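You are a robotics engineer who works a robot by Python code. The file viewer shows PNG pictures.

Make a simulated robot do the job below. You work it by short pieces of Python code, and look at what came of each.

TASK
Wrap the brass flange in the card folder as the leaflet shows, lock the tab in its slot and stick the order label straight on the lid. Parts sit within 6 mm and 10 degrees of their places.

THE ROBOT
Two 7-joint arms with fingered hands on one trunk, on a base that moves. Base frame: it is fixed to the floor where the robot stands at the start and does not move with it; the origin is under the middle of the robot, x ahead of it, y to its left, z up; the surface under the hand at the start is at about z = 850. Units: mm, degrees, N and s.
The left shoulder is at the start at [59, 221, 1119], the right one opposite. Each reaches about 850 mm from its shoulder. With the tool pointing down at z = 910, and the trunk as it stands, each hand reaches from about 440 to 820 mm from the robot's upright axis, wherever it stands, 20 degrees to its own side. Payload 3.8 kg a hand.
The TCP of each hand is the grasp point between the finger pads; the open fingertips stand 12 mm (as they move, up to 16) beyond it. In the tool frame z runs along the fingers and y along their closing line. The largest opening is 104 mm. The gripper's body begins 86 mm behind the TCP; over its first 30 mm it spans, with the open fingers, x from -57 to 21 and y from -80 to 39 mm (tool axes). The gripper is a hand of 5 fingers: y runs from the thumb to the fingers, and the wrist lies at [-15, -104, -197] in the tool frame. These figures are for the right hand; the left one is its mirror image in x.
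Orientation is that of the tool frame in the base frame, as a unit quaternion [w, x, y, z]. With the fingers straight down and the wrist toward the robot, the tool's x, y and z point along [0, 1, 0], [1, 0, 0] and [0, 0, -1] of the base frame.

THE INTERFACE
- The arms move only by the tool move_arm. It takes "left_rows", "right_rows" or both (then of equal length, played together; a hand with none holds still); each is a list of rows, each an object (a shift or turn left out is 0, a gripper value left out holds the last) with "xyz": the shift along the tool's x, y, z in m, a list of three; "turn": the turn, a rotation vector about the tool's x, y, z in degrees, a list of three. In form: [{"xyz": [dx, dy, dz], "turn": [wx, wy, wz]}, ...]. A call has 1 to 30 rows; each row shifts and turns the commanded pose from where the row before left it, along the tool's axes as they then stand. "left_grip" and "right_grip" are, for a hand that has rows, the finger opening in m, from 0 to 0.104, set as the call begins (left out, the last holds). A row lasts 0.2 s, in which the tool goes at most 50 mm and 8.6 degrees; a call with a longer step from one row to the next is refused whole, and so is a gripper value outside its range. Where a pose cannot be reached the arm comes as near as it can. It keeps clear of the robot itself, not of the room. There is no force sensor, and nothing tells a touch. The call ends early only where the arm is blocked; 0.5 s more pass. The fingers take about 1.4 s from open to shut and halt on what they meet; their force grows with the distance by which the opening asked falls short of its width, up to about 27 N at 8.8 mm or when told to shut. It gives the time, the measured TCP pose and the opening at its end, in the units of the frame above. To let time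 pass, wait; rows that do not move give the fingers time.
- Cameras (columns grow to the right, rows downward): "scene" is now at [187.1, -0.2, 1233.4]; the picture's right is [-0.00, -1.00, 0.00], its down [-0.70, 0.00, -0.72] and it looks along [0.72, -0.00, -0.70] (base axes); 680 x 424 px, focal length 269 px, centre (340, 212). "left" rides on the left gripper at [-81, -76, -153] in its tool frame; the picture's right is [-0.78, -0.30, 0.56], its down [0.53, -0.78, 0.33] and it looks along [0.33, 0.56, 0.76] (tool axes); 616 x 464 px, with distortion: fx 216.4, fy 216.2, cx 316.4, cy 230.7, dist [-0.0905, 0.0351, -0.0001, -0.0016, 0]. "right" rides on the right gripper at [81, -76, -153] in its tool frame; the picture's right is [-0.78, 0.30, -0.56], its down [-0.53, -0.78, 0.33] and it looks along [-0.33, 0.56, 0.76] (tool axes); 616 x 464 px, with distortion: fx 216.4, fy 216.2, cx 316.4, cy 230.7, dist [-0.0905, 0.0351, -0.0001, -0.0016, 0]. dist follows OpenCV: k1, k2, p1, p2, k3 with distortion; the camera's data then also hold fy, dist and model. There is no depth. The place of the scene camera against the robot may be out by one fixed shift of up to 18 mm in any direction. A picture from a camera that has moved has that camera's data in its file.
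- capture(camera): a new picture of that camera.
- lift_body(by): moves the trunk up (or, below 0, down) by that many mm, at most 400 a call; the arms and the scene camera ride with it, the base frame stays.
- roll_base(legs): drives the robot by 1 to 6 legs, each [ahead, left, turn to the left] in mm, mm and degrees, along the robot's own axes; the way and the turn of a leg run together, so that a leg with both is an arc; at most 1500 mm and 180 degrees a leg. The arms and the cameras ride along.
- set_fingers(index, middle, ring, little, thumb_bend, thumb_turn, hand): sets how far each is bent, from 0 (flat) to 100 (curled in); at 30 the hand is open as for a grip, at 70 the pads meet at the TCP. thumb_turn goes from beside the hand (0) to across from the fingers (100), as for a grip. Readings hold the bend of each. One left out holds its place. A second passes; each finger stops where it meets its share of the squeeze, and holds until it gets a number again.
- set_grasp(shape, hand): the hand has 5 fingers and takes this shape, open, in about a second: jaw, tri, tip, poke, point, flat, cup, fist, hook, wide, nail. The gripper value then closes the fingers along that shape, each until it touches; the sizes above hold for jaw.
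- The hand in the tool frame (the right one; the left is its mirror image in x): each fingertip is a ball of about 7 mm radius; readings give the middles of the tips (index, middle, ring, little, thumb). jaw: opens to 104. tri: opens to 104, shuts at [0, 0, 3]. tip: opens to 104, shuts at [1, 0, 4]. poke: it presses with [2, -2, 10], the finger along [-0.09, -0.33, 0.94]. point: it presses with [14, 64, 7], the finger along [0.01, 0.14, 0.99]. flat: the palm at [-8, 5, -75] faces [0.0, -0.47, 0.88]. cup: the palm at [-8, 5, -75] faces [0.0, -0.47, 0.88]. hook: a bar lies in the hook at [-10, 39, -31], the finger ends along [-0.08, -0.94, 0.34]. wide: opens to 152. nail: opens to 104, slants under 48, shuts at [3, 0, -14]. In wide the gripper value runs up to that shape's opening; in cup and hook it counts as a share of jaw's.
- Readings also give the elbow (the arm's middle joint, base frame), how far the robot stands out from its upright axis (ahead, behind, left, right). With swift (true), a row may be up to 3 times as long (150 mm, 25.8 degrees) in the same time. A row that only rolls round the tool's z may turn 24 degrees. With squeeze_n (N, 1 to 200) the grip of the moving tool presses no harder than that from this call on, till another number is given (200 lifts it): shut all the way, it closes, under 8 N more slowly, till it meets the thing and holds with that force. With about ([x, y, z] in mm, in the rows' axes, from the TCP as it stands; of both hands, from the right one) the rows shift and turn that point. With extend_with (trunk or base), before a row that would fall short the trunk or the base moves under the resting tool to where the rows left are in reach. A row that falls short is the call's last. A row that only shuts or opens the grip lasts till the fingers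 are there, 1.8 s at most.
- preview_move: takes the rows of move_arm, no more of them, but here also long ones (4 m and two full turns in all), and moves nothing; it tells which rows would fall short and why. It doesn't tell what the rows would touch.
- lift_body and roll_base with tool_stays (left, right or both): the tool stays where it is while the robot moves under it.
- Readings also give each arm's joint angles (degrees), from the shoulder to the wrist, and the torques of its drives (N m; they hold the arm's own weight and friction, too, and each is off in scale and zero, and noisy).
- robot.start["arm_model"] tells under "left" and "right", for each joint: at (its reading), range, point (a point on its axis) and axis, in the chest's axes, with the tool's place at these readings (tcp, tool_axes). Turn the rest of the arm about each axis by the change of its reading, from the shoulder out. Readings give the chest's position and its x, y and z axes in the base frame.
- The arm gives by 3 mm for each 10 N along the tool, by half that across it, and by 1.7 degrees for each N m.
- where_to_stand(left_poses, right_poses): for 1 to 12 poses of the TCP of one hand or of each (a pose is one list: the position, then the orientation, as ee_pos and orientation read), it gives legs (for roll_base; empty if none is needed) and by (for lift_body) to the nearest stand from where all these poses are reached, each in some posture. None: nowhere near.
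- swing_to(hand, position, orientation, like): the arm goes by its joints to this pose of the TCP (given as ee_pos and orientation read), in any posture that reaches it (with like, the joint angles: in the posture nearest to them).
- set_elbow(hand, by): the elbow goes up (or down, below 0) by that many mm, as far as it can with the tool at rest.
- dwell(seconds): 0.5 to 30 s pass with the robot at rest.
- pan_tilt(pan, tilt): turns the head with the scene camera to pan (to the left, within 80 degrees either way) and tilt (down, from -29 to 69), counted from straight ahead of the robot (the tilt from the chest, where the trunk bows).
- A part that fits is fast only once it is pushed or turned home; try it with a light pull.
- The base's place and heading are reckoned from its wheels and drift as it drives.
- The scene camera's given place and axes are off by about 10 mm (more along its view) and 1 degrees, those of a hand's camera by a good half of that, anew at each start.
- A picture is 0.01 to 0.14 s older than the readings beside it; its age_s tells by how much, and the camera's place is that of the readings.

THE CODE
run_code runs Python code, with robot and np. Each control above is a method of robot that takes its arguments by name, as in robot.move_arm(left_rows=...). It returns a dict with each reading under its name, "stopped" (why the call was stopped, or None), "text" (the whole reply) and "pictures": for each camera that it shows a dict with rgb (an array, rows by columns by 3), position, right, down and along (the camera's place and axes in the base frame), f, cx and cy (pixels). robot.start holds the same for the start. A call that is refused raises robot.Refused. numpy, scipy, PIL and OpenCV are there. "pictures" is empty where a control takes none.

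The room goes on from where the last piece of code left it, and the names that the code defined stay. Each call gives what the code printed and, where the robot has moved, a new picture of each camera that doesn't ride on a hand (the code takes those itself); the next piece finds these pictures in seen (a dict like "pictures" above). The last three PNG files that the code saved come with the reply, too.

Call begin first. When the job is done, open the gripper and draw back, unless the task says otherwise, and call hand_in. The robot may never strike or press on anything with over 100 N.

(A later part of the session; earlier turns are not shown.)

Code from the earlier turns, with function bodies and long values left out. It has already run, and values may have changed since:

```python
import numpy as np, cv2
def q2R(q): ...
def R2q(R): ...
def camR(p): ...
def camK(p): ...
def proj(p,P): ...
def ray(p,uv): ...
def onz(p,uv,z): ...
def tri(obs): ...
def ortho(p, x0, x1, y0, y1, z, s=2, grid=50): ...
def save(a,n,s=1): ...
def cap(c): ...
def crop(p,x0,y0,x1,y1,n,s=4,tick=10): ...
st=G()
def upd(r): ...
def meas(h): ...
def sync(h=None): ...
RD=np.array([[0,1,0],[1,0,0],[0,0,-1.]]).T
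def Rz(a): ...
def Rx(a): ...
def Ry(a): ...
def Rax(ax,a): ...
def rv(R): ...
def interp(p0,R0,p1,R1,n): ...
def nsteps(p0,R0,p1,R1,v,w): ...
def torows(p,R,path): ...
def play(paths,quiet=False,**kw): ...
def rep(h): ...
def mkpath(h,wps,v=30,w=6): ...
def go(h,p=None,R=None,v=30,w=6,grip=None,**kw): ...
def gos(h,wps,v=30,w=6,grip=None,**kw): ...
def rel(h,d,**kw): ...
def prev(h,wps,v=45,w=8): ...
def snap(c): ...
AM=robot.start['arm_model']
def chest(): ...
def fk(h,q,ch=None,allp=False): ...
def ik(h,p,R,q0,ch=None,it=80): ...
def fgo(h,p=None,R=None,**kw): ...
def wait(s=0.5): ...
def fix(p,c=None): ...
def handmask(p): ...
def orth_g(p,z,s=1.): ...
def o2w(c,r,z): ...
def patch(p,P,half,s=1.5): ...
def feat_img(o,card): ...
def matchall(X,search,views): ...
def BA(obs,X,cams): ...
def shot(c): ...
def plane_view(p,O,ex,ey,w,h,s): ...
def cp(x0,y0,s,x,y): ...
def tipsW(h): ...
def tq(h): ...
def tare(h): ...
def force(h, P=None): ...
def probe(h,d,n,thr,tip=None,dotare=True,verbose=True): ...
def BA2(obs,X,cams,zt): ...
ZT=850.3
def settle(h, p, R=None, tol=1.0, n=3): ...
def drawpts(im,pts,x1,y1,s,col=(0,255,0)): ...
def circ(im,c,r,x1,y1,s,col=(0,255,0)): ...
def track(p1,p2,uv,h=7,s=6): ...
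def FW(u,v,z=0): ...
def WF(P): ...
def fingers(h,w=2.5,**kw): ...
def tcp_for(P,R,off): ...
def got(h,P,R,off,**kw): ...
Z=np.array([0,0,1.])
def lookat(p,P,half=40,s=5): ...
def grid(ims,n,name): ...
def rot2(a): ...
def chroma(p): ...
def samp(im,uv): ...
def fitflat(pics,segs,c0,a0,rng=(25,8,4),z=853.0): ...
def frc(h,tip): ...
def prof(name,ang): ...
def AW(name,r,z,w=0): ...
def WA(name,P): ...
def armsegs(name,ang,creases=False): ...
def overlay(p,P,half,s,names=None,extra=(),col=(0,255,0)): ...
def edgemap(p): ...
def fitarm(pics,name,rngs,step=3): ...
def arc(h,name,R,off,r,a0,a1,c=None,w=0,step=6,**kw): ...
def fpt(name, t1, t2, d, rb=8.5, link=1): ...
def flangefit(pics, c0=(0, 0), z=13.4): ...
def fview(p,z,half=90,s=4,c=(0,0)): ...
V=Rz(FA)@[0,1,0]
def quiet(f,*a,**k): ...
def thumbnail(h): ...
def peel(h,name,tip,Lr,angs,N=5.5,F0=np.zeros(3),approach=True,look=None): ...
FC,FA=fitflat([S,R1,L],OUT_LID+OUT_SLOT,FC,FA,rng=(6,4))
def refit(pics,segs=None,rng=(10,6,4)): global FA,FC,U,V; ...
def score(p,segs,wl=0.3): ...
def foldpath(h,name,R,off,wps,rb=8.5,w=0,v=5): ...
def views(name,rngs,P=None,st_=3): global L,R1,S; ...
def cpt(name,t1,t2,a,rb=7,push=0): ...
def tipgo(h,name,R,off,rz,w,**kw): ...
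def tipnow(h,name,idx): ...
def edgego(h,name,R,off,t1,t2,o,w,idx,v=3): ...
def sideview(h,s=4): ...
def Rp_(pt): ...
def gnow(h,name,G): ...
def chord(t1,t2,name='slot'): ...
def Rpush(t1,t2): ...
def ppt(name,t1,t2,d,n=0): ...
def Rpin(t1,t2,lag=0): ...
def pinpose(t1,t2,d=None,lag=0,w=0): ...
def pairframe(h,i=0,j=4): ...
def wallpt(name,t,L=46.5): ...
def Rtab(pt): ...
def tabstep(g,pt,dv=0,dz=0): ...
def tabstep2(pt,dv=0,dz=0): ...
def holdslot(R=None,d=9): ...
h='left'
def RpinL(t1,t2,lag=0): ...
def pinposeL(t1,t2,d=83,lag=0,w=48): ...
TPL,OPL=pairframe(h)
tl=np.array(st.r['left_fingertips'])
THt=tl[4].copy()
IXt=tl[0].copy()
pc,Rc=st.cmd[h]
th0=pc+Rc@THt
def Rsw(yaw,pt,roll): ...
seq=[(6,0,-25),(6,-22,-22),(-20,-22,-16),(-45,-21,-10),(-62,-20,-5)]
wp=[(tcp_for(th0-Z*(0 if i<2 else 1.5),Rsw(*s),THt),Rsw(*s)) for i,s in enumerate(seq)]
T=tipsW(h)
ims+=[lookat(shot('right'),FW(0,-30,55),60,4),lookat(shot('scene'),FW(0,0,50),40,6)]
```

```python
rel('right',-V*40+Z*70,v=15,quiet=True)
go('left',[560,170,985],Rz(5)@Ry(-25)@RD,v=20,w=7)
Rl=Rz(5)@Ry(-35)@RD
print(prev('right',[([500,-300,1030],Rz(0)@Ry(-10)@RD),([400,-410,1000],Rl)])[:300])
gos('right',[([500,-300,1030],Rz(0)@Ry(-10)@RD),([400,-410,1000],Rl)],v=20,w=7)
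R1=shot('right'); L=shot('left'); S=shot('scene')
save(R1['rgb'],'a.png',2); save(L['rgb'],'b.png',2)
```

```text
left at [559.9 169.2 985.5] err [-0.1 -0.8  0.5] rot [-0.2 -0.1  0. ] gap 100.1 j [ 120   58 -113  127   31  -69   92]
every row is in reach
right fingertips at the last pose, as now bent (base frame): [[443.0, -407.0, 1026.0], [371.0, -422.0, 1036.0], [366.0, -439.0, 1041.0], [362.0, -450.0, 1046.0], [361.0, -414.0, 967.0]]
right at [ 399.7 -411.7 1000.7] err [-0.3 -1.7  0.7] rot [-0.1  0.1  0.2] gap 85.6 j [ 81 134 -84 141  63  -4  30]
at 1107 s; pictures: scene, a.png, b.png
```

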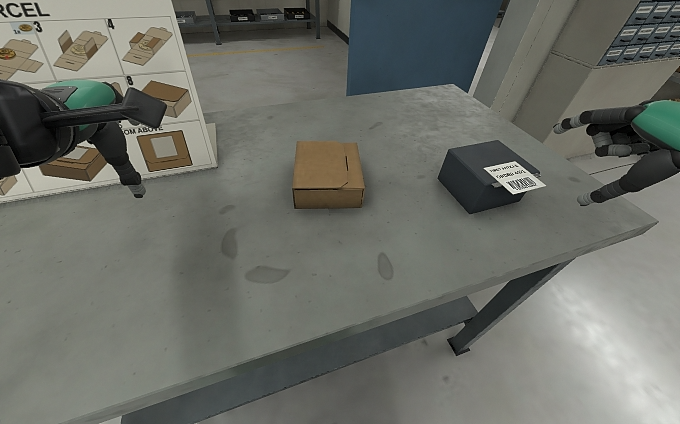

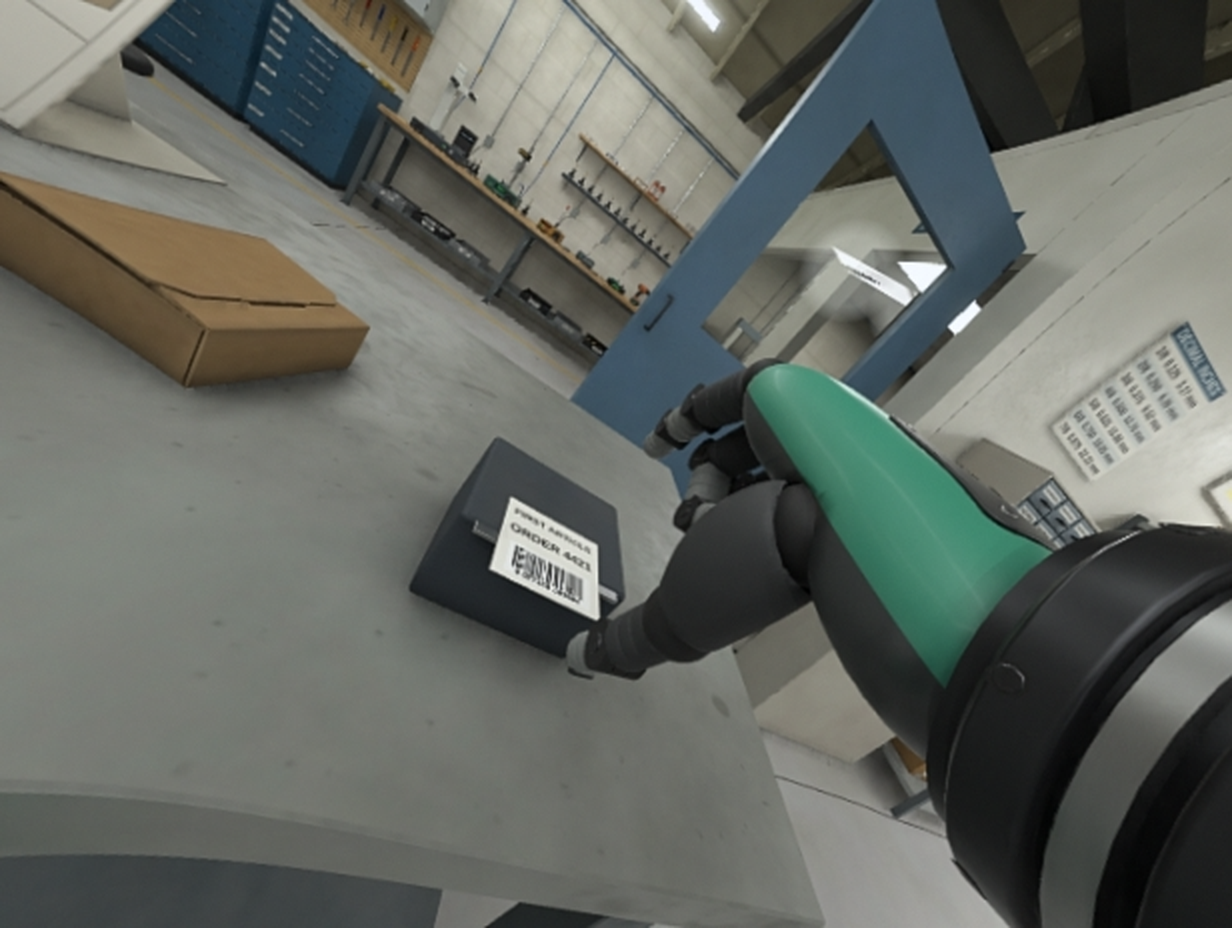

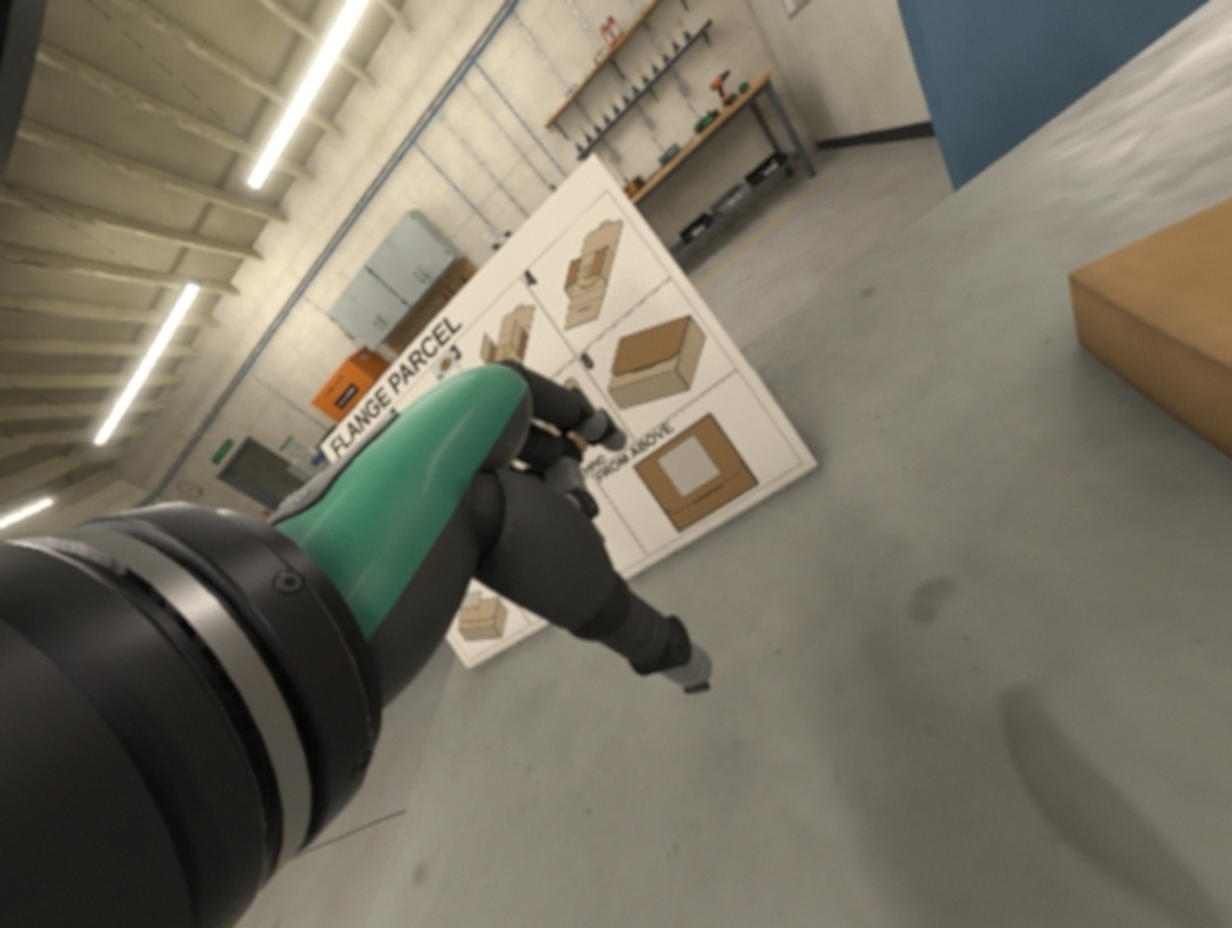

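```python
im=crop(L,310,195,390,275,None,10,10)
save(im,'a.png')
save(np.hstack([crop(R1,230,235,320,325,None,7,10),crop(S,470,140,560,230,None,7,10)]),'b.png')
A=np.array([682,105,851.]);B=np.array([646,528,851.]); ex=(A-B)/np.linalg.norm(A-B); n=np.cross(ex,Z)*-1; up=Z*np.cos(np.radians(30))+np.array([-ex[1],ex[0],0])*np.sin(np.radians(30))
print(ex,up)
save(np.hstack([np.ascontiguousarray(plane_view(p_,A-ex*140+up*120,ex,-up,150,125,5)) for p_ in (L,S)]),'c.png')
```

```text
[ 0.1 -1.   0. ] [0.5 0.  0.9]
at 1107 s; pictures: a.png, b.png, c.png
```

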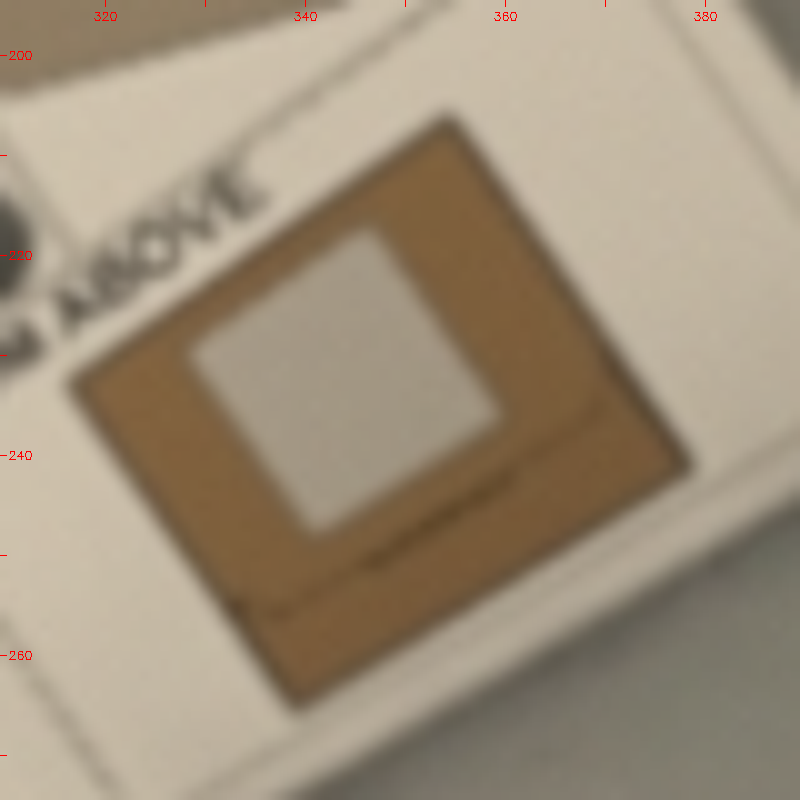

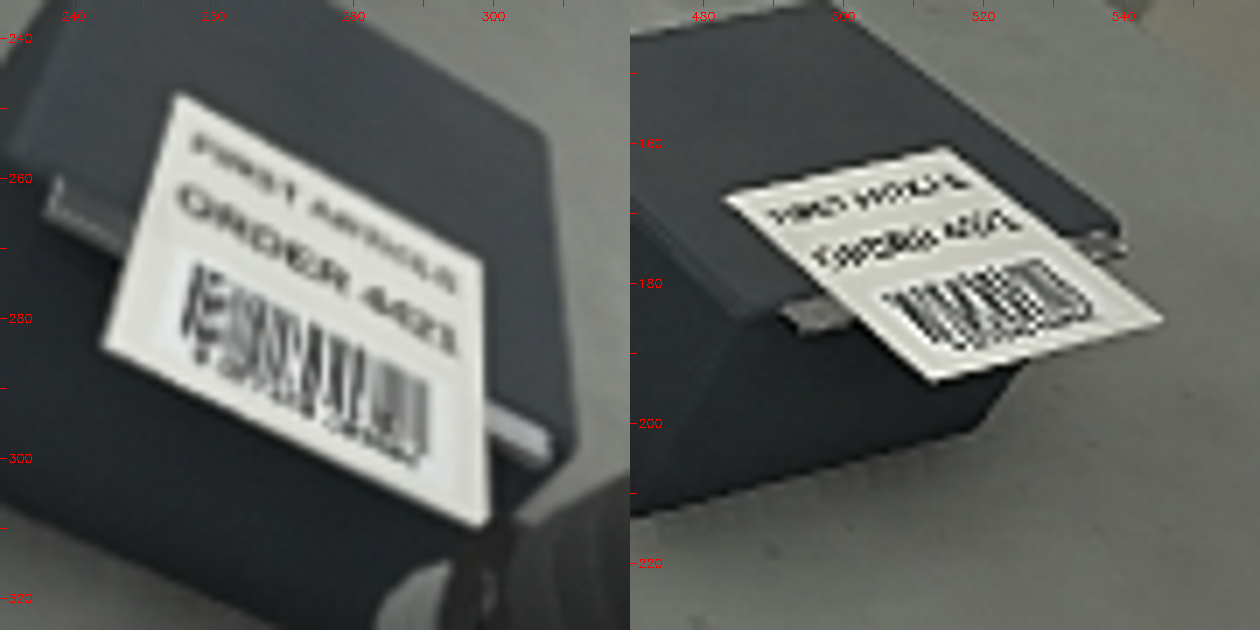

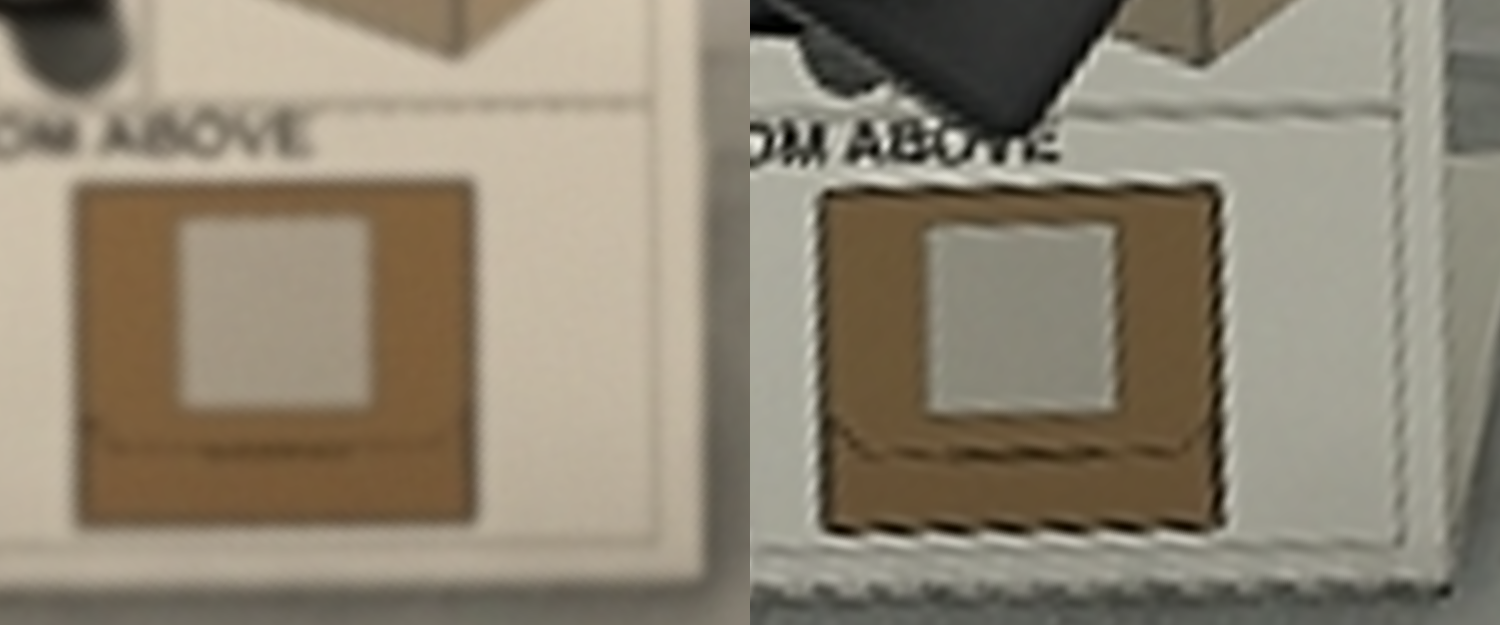

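```python
uR=[(254.5,247.5),(298.4,271.6),(299.4,310.4),(243.8,284.1)]; uS=[(482.6,167.5),(514.6,160.4),(546.1,185.2),(512.6,194.4)]
LC=[]
for a,b in zip(uR,uS):
    X,e=tri([(R1,a),(S,b)]); LC.append(X); print(X,np.round(e,1))
LC=np.array(LC); print([round(float(np.linalg.norm(LC[i]-LC[(i+1)%4])),1) for i in range(4)])
dL=(LC[0]+LC[1]-LC[2]-LC[3]); dL[2]=0; dL/=np.linalg.norm(dL); yawL=np.degrees(np.arctan2(dL[1],dL[0])); EL=(LC[2]+LC[3])/2; print(yawL,EL)
h='right'
for pt in (-60,-70,-80):
    R_=Rz(yawL)@Ry(pt)@RD
    print(pt,prev(h,[(EL-dL*45+Z*20,R_),(EL+dL*6,R_)])[:420]); print(ik(h,EL+dL*6,R_,st.r['right_joint angles']))
print(AM['right']['range'], st.r['right_elbow'] if 'right_elbow' in st.r else [k for k in st.r])
```

```text
[ 494.7 -370.7  926.4] [0.3 0.3]
[ 501.8 -441.3  927.2] [0.4 0.4]
[ 431.7 -448.9  926.5] [0.2 0.2]
[ 423.4 -378.1  926.4] [0.4 0.4]
[71.0, 70.5, 71.3, 71.7]
6.052159785290769 [ 427.5 -413.5  926.5]
-60 every row is in reach
right fingertips at the last pose, as now bent (base frame): [[461.0, -411.0, 968.0], [393.0, -427.0, 946.0], [386.0, -444.0, 948.0], [381.0, -456.0, 950.0], [412.0, -416.0, 880.0]]
(array([ 130. ,  138. , -141.3,  125.5,   35.6,   16.8,   18.7]), np.float64(0.0046362994774977314))
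-70 every row is in reach
right fingertips at the last pose, as now bent (base frame): [[454.0, -411.0, 972.0], [390.0, -427.0, 939.0], [383.0, -444.0, 939.0], [377.0, -456.0, 940.0], [420.0, -415.0, 877.0]]
(array([ 117.6,  121.9, -144.9,  120.1,   65.4,   44.6,   -5.8]), np.float64(0.020500623165347495))
-80 every row is in reach
right fingertips at the last pose, as now bent (base frame): [[446.0, -412.0, 975.0], [388.0, -428.0, 931.0], [382.0, -444.0, 929.0], [376.0, -456.0, 929.0], [429.0, -414.0, 875.0]]
(array([ 137.7,  145. , -145. ,  118. ,   22. ,   35.6,   27.9]), np.float64(39.173380592486))
[[-66.0, 170.0], [-23.0, 147.0], [-147.0, 147.0], [2.0, 144.0], [-164.0, 164.0], [-115.0, 115.0], [-172.0, 172.0]] [-115.3, -451.4, 1188.0]
at 1107 s; pictures: scene
```

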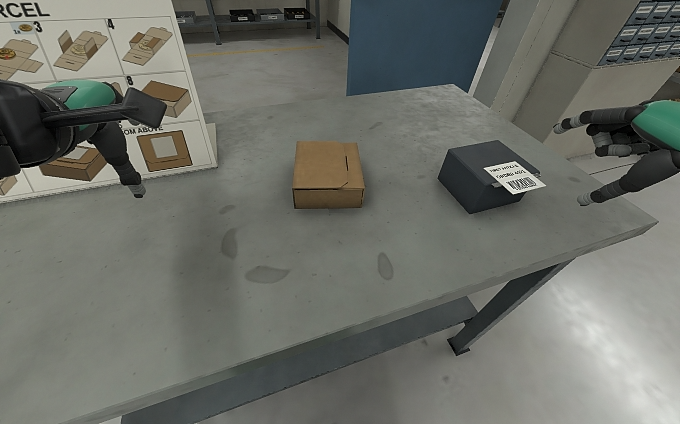

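```python
def boxdist(P):
    q=Rz(-6)@(np.array(P)-[508,-405,887.5]); d=np.abs(q)-[58,60,37.5]; return np.linalg.norm(np.maximum(d,0))
for c_,a_ in [((591.6,-110),-10),((665,-125),-12),((670,-110),-14),((677,-138),-14)]:
    for pt in (-45,-55,-62):
        R_=Rz(a_+90)@Ry(pt)@RD; inc=np.radians(90+pt)
        P=np.r_[np.array(c_)+rot2(a_)@[0,50-62*np.cos(inc)],ZT+53+62*np.sin(inc)]
        out=[]
        for q0 in ([72,55,-50,68,134,-81,-76],[89,59,-70,108,53,-86,51]):
            q,e=ik('right',P,R_,q0); _,_,pts,axs=fk('right',q,None,True)
            el,wr=pts[3],P+R_@[-15,-104,-197]
            out.append((round(e),q.round().astype(int).tolist(),round(min(boxdist(wr+(el-wr)*t) for t in np.linspace(0,1,30))),round(boxdist(P+R_@[81,-76,-153]))))
        print(c_,pt,out)
```

```text
(591.6, -110) -45 [(0, [62, 42, -49, 73, 139, -62, -81], 84, 124), (0, [63, 43, -50, 73, 140, -61, -81], 85, 124)]
(591.6, -110) -55 [(0, [57, 40, -45, 68, 148, -65, -91], 43, 93), (0, [56, 39, -42, 68, 146, -65, -89], 42, 93)]
(591.6, -110) -62 [(0, [54, 38, -43, 64, 153, -68, -97], 9, 79), (0, [50, 34, -33, 64, 145, -71, -93], 9, 79)]
(665, -125) -45 [(0, [74, 28, -50, 41, 136, -73, -87], 92, 110), (0, [74, 28, -49, 41, 136, -73, -87], 92, 110)]
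(665, -125) -55 [(0, [72, 25, -46, 33, 144, -78, -96], 52, 77), (0, [71, 24, -43, 33, 141, -78, -95], 52, 77)]
(665, -125) -62 [(0, [73, 19, -44, 20, 149, -85, -103], 27, 61), (0, [72, 18, -37, 20, 141, -86, -102], 27, 61)]
(670, -110) -45 [(0, [73, 28, -50, 45, 136, -68, -86], 93, 124), (0, [73, 27, -49, 45, 135, -68, -85], 93, 124)]
(670, -110) -55 [(0, [70, 25, -46, 38, 144, -73, -95], 52, 93), (0, [69, 24, -41, 38, 140, -73, -94], 51, 93)]
(670, -110) -62 [(0, [70, 21, -44, 29, 149, -78, -102], 25, 80), (0, [68, 20, -34, 29, 140, -80, -100], 25, 80)]
(677, -138) -45 [(0, [76, 26, -49, 36, 136, -74, -89], 93, 104), (0, [76, 26, -49, 36, 136, -74, -89], 93, 104)]
(677, -138) -55 [(0, [75, 23, -46, 25, 144, -80, -98], 55, 69), (0, [74, 22, -42, 26, 140, -80, -97], 55, 69)]
(677, -138) -62 [(5, [79, 15, -44, 6, 148, -90, -106], 34, 52), (5, [74, 18, -36, 16, 141, -86, -103], 30, 52)]
at 1107 s; pictures: none, as the robot has not moved
```

```python
h='right'
upd(robot.set_grasp(shape='tri',hand=h)); go(h,grip=30,quiet=True); wait(1.5)
print(st.r['right_fingertips'])
Rk=Rz(yawL)@Ry(-72)@RD; GP=np.array([0,-1,3.3])
got(h,EL-dL*60+Z*40,Rz(yawL)@Ry(-55)@RD,GP,v=15,w=4)
got(h,EL-dL*30,Rk,GP,v=10,w=3)
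print(st.r['right_elbow'],tipsW(h)[[0,1,4]])
R1=shot('right'); S=shot('scene')
def labov(p,P,half,s,C=None):
    C=LC if C is None else C
    pts=np.vstack([np.linspace(C[i],C[(i+1)%4],8) for i in range(4)])
    c=proj(p,P)[0].astype(int); x0,y0=c[0]-half,c[1]-half; im=crop(p,x0,y0,x0+2*half,y0+2*half,None,s,10)
    for q in (proj(p,pts)-[x0,y0]+.5)*s:
        if abs(q).max()<5000: cv2.circle(im,tuple(q.round().astype(int).tolist()),1,(0,255,0),-1)
    return im
grid([labov(R1,EL,100,3),labov(S,EL,75,4)],2,'a.png'); save(R1['rgb'],'b.png',1.5)
```

```text
[[8.8, 23.0, 3.6], [-9.0, 21.5, 4.0], [-24.0, -7.2, -54.6], [-35.6, -7.2, -62.3], [-0.3, -23.1, 2.6]]
right at [ 366.7 -421.9  970.8] err [ 1.  -1.9  1.6] rot [0.  0.1 0.1] gap 29.5 j [  96  141 -116  137   52   24   17]
right at [ 395.3 -417.6  929.2] err [ 0.4 -0.7  0.8] rot [-0.  0.  0.] gap 29.5 j [ 110  127 -141  122   59   50   -1]
[-95.8, -463.5, 1069.2] [[ 405.1 -407.1  949.1]
 [ 406.7 -425.4  948.4]
 [ 390.7 -418.4  906.4]]
at 1114 s; pictures: scene, a.png, b.png
```

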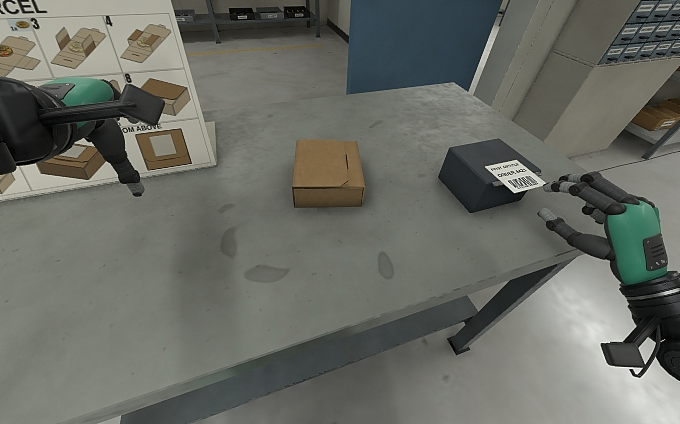

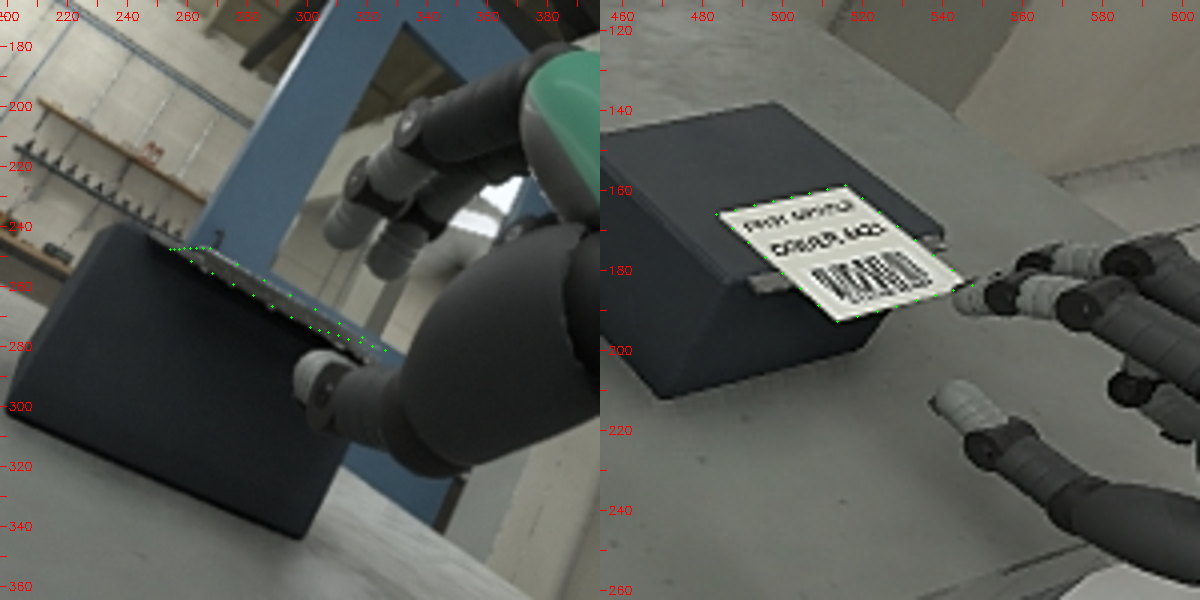

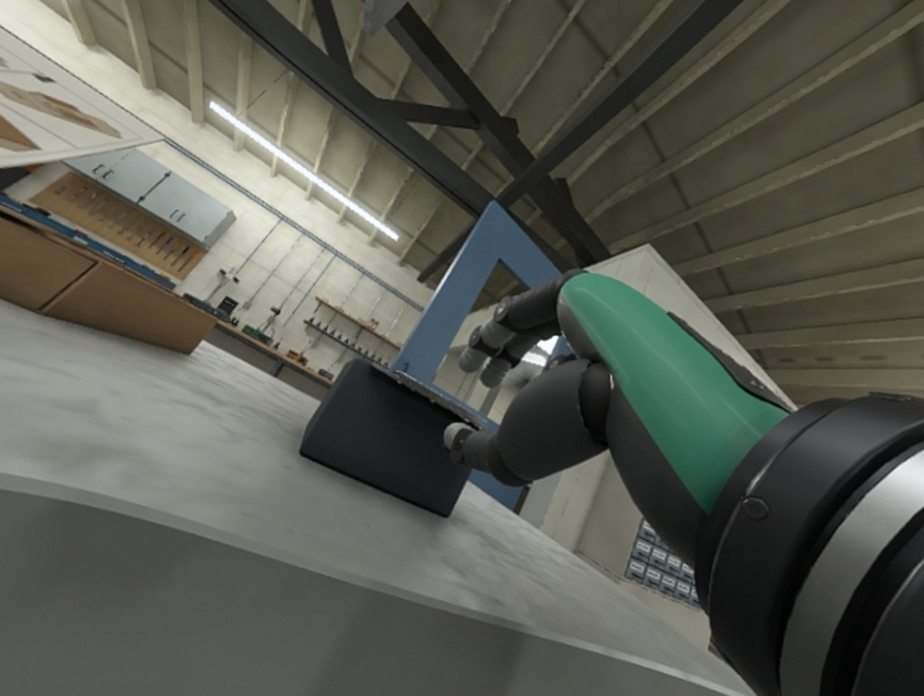

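```python
got(h,EL+dL*11,Rk,GP,v=6); tare(h)
R1=shot('right'); S=shot('scene'); ims=[labov(R1,EL,75,4),labov(S,EL,50,6)]
go(h,grip=0,squeeze_n=10,quiet=True); wait(.8)
print(st.r['right_finger_gap'],st.r['right_fingertips'],tipsW(h)[[0,1,4]],force(h))
R1=shot('right'); S=shot('scene'); ims+=[labov(R1,EL,75,4),labov(S,EL,50,6)]
grid(ims,2,'a.png')
```

```text
right at [ 437.4 -412.7  929.3] err [ 1.8 -0.1  0.9] rot [-0.   0.1  0.2] gap 29.5 j [ 110  116 -140  120   71   52   -8]
0.0 [[8.9, 3.5, 3.9], [-8.4, 3.7, 3.8], [-25.2, -5.5, -65.4], [-36.0, -6.6, -69.5], [0.3, -8.0, 2.2]] [[ 441.2 -403.7  931.6]
 [ 443.  -420.9  931.9]
 [ 437.  -412.9  921.2]] [-0.6 -1.4  3.1]
at 1119 s; pictures: scene, a.png
```

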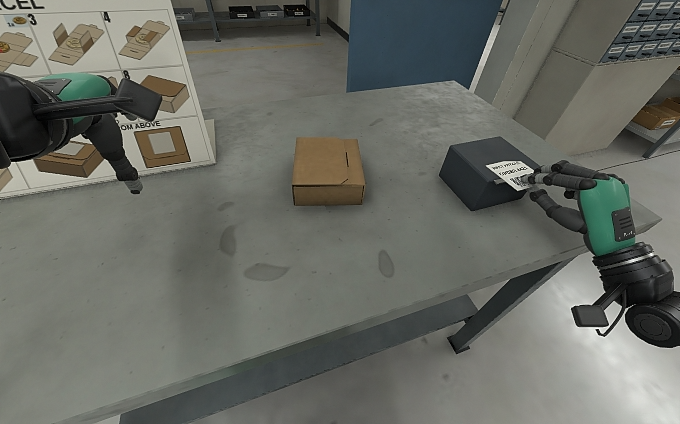

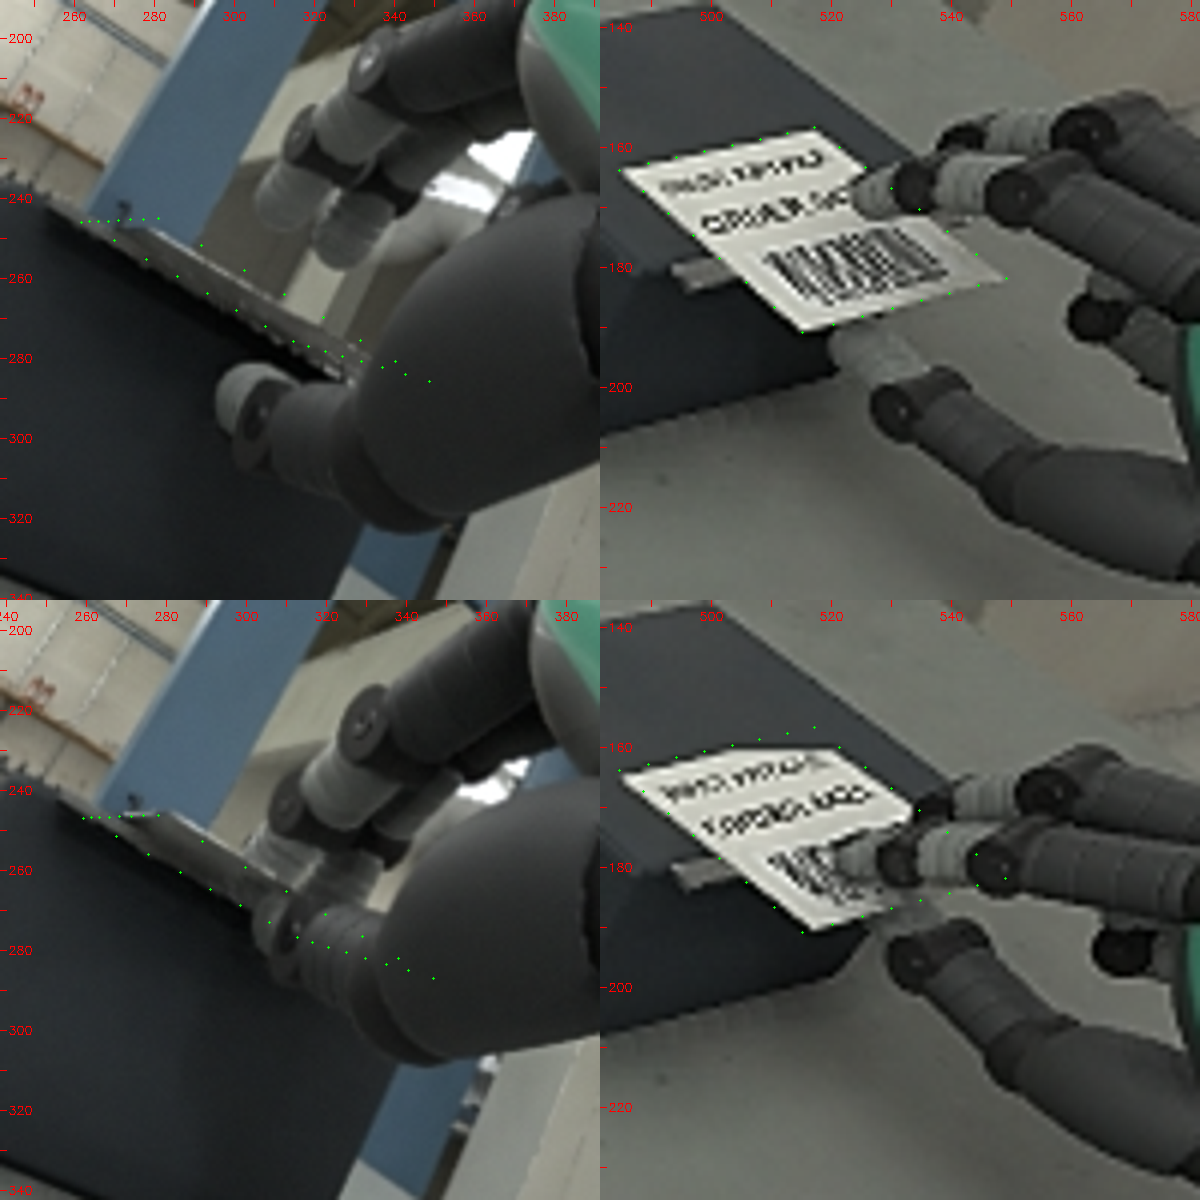

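```python
ims=[]
for d in [Z*4-dL*1,Z*6-dL*3,Z*10-dL*6,Z*20-dL*10]:
    rel(h,d,v=3,quiet=True); print(st.r['right_finger_gap'],force(h),meas(h)[0]-st.cmd[h][0])
    ims.append(lookat(shot('scene'),EL+dL*25+Z*15,60,4))
    if np.linalg.norm(force(h))>12: break
grid(ims,2,'a.png'); save(shot('right')['rgb'],'b.png',1.5)
```

```text
0.0 [-0.4  0.2  1.5] [-0.  -1.  -1.7]
0.0 [ 0.3 -0.3  1.1] [ 1.1  0.  -0. ]
0.0 [0.9 0.8 0.6] [ 0.  -0.4  0.1]
0.0 [4.1 0.7 0.6] [ 0.8 -0.5 -1.5]
at 1124 s; pictures: scene, a.png, b.png
```

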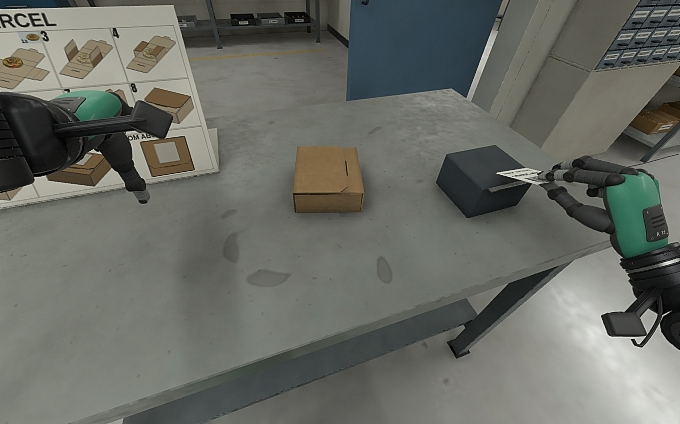

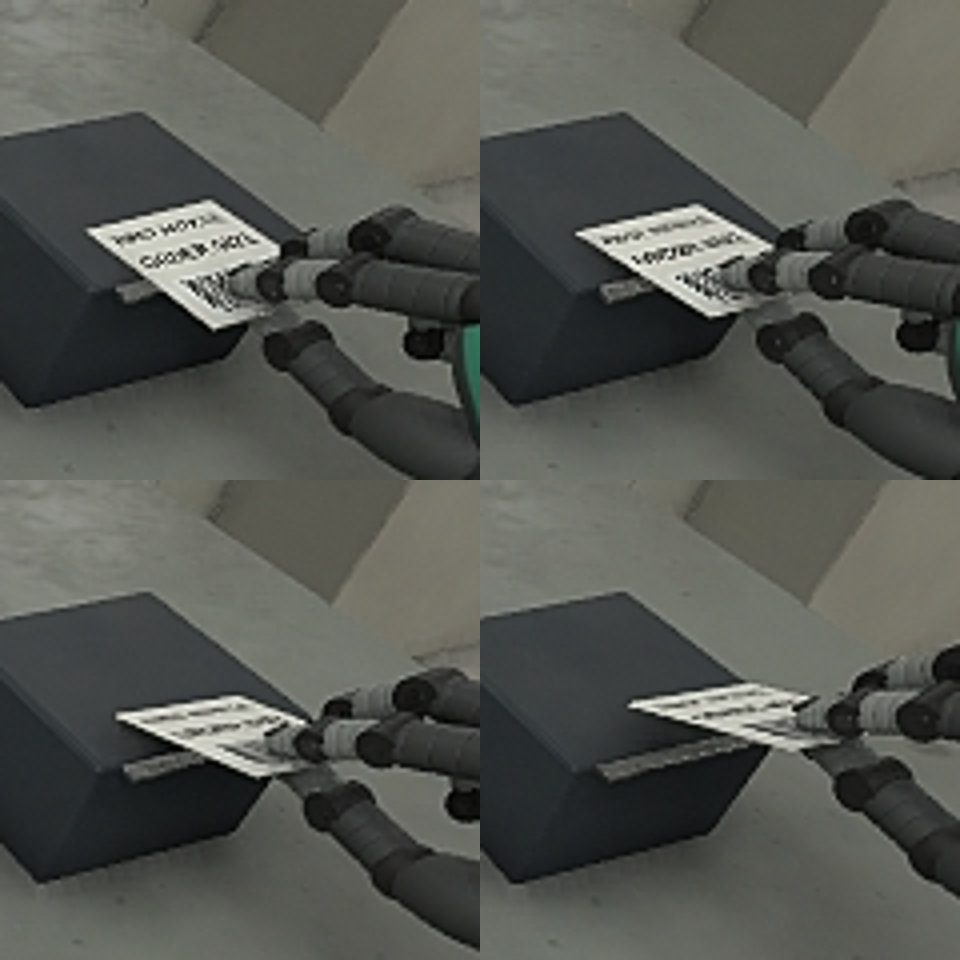

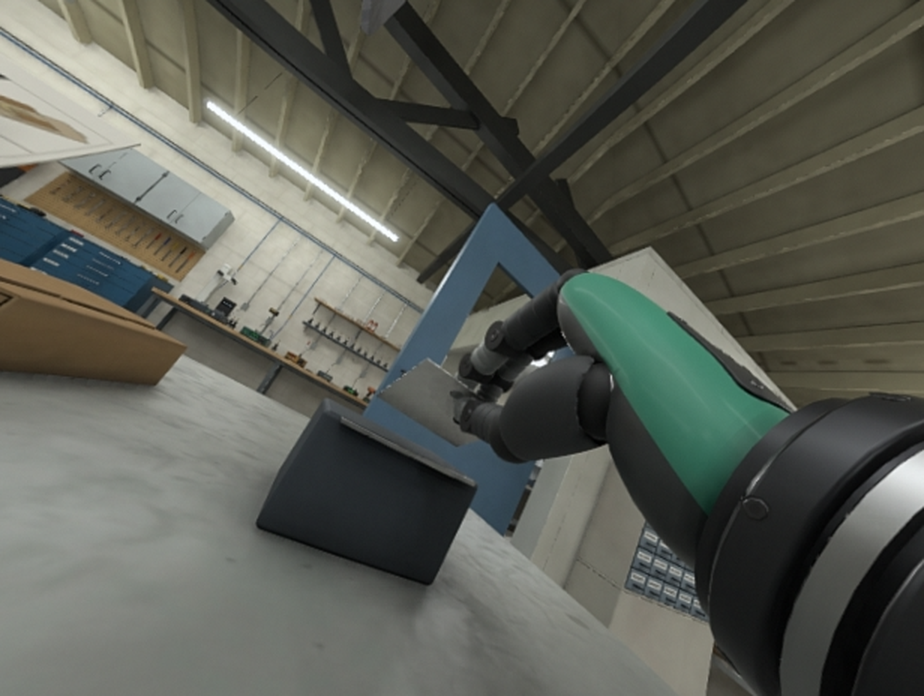

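```python
rel(h,Z*45,v=10,quiet=True)
wp=[([470,-330,1020],Rz(25)@Ry(-55)@RD),([520,-220,1020],Rz(55)@Ry(-50)@RD),(FW(0,-10,130),Rz(FA+90)@Ry(-50)@RD)]
print(prev(h,wp)[:500])
for p_,R_ in wp:
    go(h,p_,R_,v=12,w=3); print(st.r['right_elbow'])
R1=shot('right'); S=shot('scene'); P=meas(h)[0]
grid([lookat(R1,P+meas(h)[1]@[0,0,25],75,4),lookat(S,P+meas(h)[1]@[0,0,25],50,6)],2,'a.png')
```

```text
every row is in reach
right fingertips at the last pose, as now bent (base frame): [[582.0, -114.0, 981.0], [598.0, -117.0, 980.0], [605.0, -177.0, 1018.0], [616.0, -185.0, 1021.0], [588.0, -123.0, 974.0]]
right at [ 470.5 -330.1 1020.5] err [ 0.5 -0.1  0.5] rot [0.2 0.1 0.2] gap 0.0 j [ 78 114 -88 130  63  23  21]
[-27.4, -498.9, 1154.7]
right at [ 521.  -219.9 1020.1] err [1.  0.1 0.1] rot [-0.  -0.   0.1] gap 0.0 j [ 57  87 -56 112   1  31  82]
[96.2, -512.1, 1108.3]
right at [ 590.1 -119.5  978.8] err [ 0.2  0.7 -1.5] rot [0.2 0.2 0.1] gap 0.0 j [ 73  50 -66  74 -19  59  90]
[251.3, -427.1, 1043.8]
at 1133 s; pictures: scene, a.png
```

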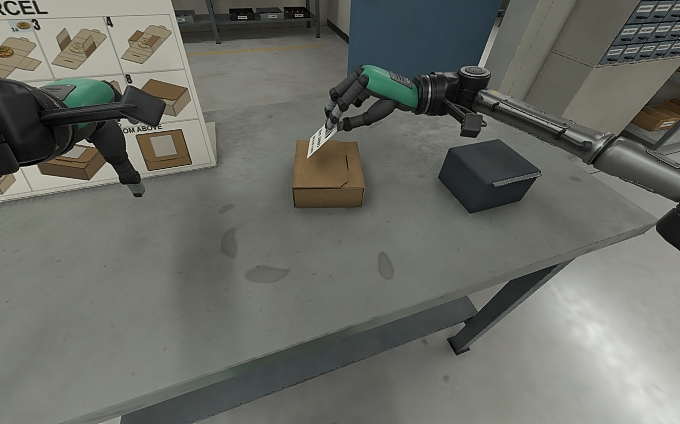

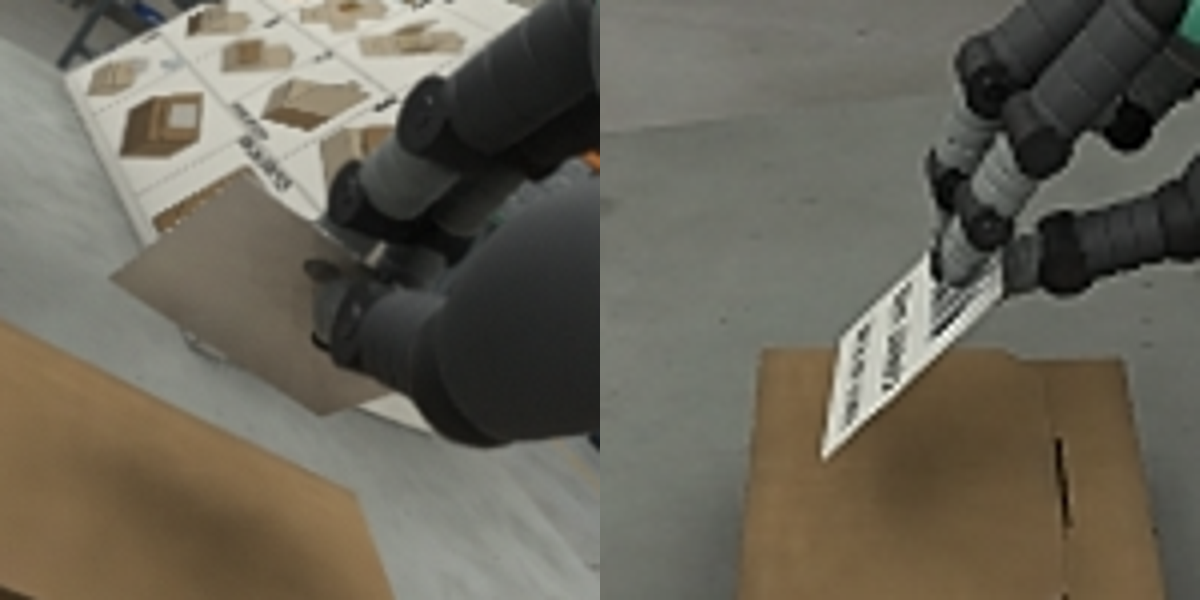

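```python
Pc=P+meas(h)[1]@[0,0,25]
def uncrop(p,P,half,s,xy):
    c=proj(p,P)[0].astype(int); return (c[0]-half+xy[0]/s-.5,c[1]-half+xy[1]/s-.5)
pr_=[(108,277),(323,416),(248,168)]; ps_=[(224,461),(236,336),(402,292)]
Xs=[]
for a,b in zip(pr_,ps_):
    X,e=tri([(R1,uncrop(R1,Pc,75,4,a)),(S,uncrop(S,Pc,50,6,b))]); Xs.append(X); print(WF(X),np.round(e,1),meas(h)[1].T@(X-P))
Xs=np.array(Xs); print(np.linalg.norm(Xs[0]-Xs[1]),np.linalg.norm(Xs[0]-Xs[2]))
d=WF(Xs[0])-WF(Xs[2]); print('incl',np.degrees(np.arctan2(-d[2],np.hypot(d[0],d[1]))))
print(st.r['right_fingertips'])
```

```text
[-38.1  33.7  86.2] [0.2 0.2] [38.  -5.  60.2]
[33.9 32.5 80.7] [0.5 0.5] [-34.   -9.8  62.6]
[-36.2 -15.1 137.7] [0. 0.] [ 36.3   3.2 -10.3]
72.20151992479718 70.94491980723157
incl 46.51934372278499
[[9.6, 4.5, 4.2], [-8.3, 2.8, 3.8], [-25.2, -5.5, -65.4], [-36.7, -5.6, -71.1], [1.1, -7.9, 2.4]]
at 1133 s; pictures: none, as the robot has not moved
```

```python
upd(robot.set_grasp(shape='poke',hand='left')); wait(1.5)
print(st.r['left_fingertips'],st.r['left_bend'])
PK=np.array(st.r['left_fingertips'][0]); Rpk=Rz(FA-80)@Ry(-25)@RD
wp=[(tcp_for(FW(0,160,140),Rz(FA-40)@Ry(-20)@RD,PK),Rz(FA-40)@Ry(-20)@RD),(tcp_for(FW(0,85,110),Rpk,PK),Rpk)]
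print(prev('left',wp+[(tcp_for(FW(0,45,58),Rpk,PK),Rpk)])[:300])
gos('left',wp,v=15,w=6)
R1=shot('right'); S=shot('scene'); L=shot('left')
def lidview(p,s=4):
    im=fview(p,52.3,90,s,(0,10))
    pts=[(71.5,63.3),(71.5,-20.2),(59.5,-32.2),(-59.5,-32.2),(-71.5,-20.2),(-71.5,63.3),(71.5,63.3)]
    for A,B in zip(pts[:-1],pts[1:]):
        for q in np.linspace(A,B,10): cv2.circle(im,(int((100-q[1])*s),int((90-q[0])*s)),1,(0,255,0),-1)
    return im
grid([lidview(S),lidview(L)],2,'a.png'); save(L['rgb'],'b.png',1.5)
```

```text
[[-3.1, -1.9, 2.0], [9.2, -4.1, -46.9], [24.2, -7.4, -55.3], [37.9, -9.2, -61.1], [-5.9, -2.7, -41.1]] [71.0, 93.0, 95.0, 96.0, 100.0, 100.0]
every row is in reach
left fingertips at the last pose, as now bent (base frame): [[600.0, -66.0, 908.0], [612.0, -43.0, 951.0], [628.0, -37.0, 957.0], [640.0, -33.0, 962.0], [597.0, -46.0, 946.0]]
left at [609.8 -27.8 964.1] err [-0.1 -0.2  1.2] rot [-0.1  0.2  0. ] gap 0.0 j [ 92  23 -81  57 138 -62 -71]
at 1140 s; pictures: scene, a.png, b.png
```

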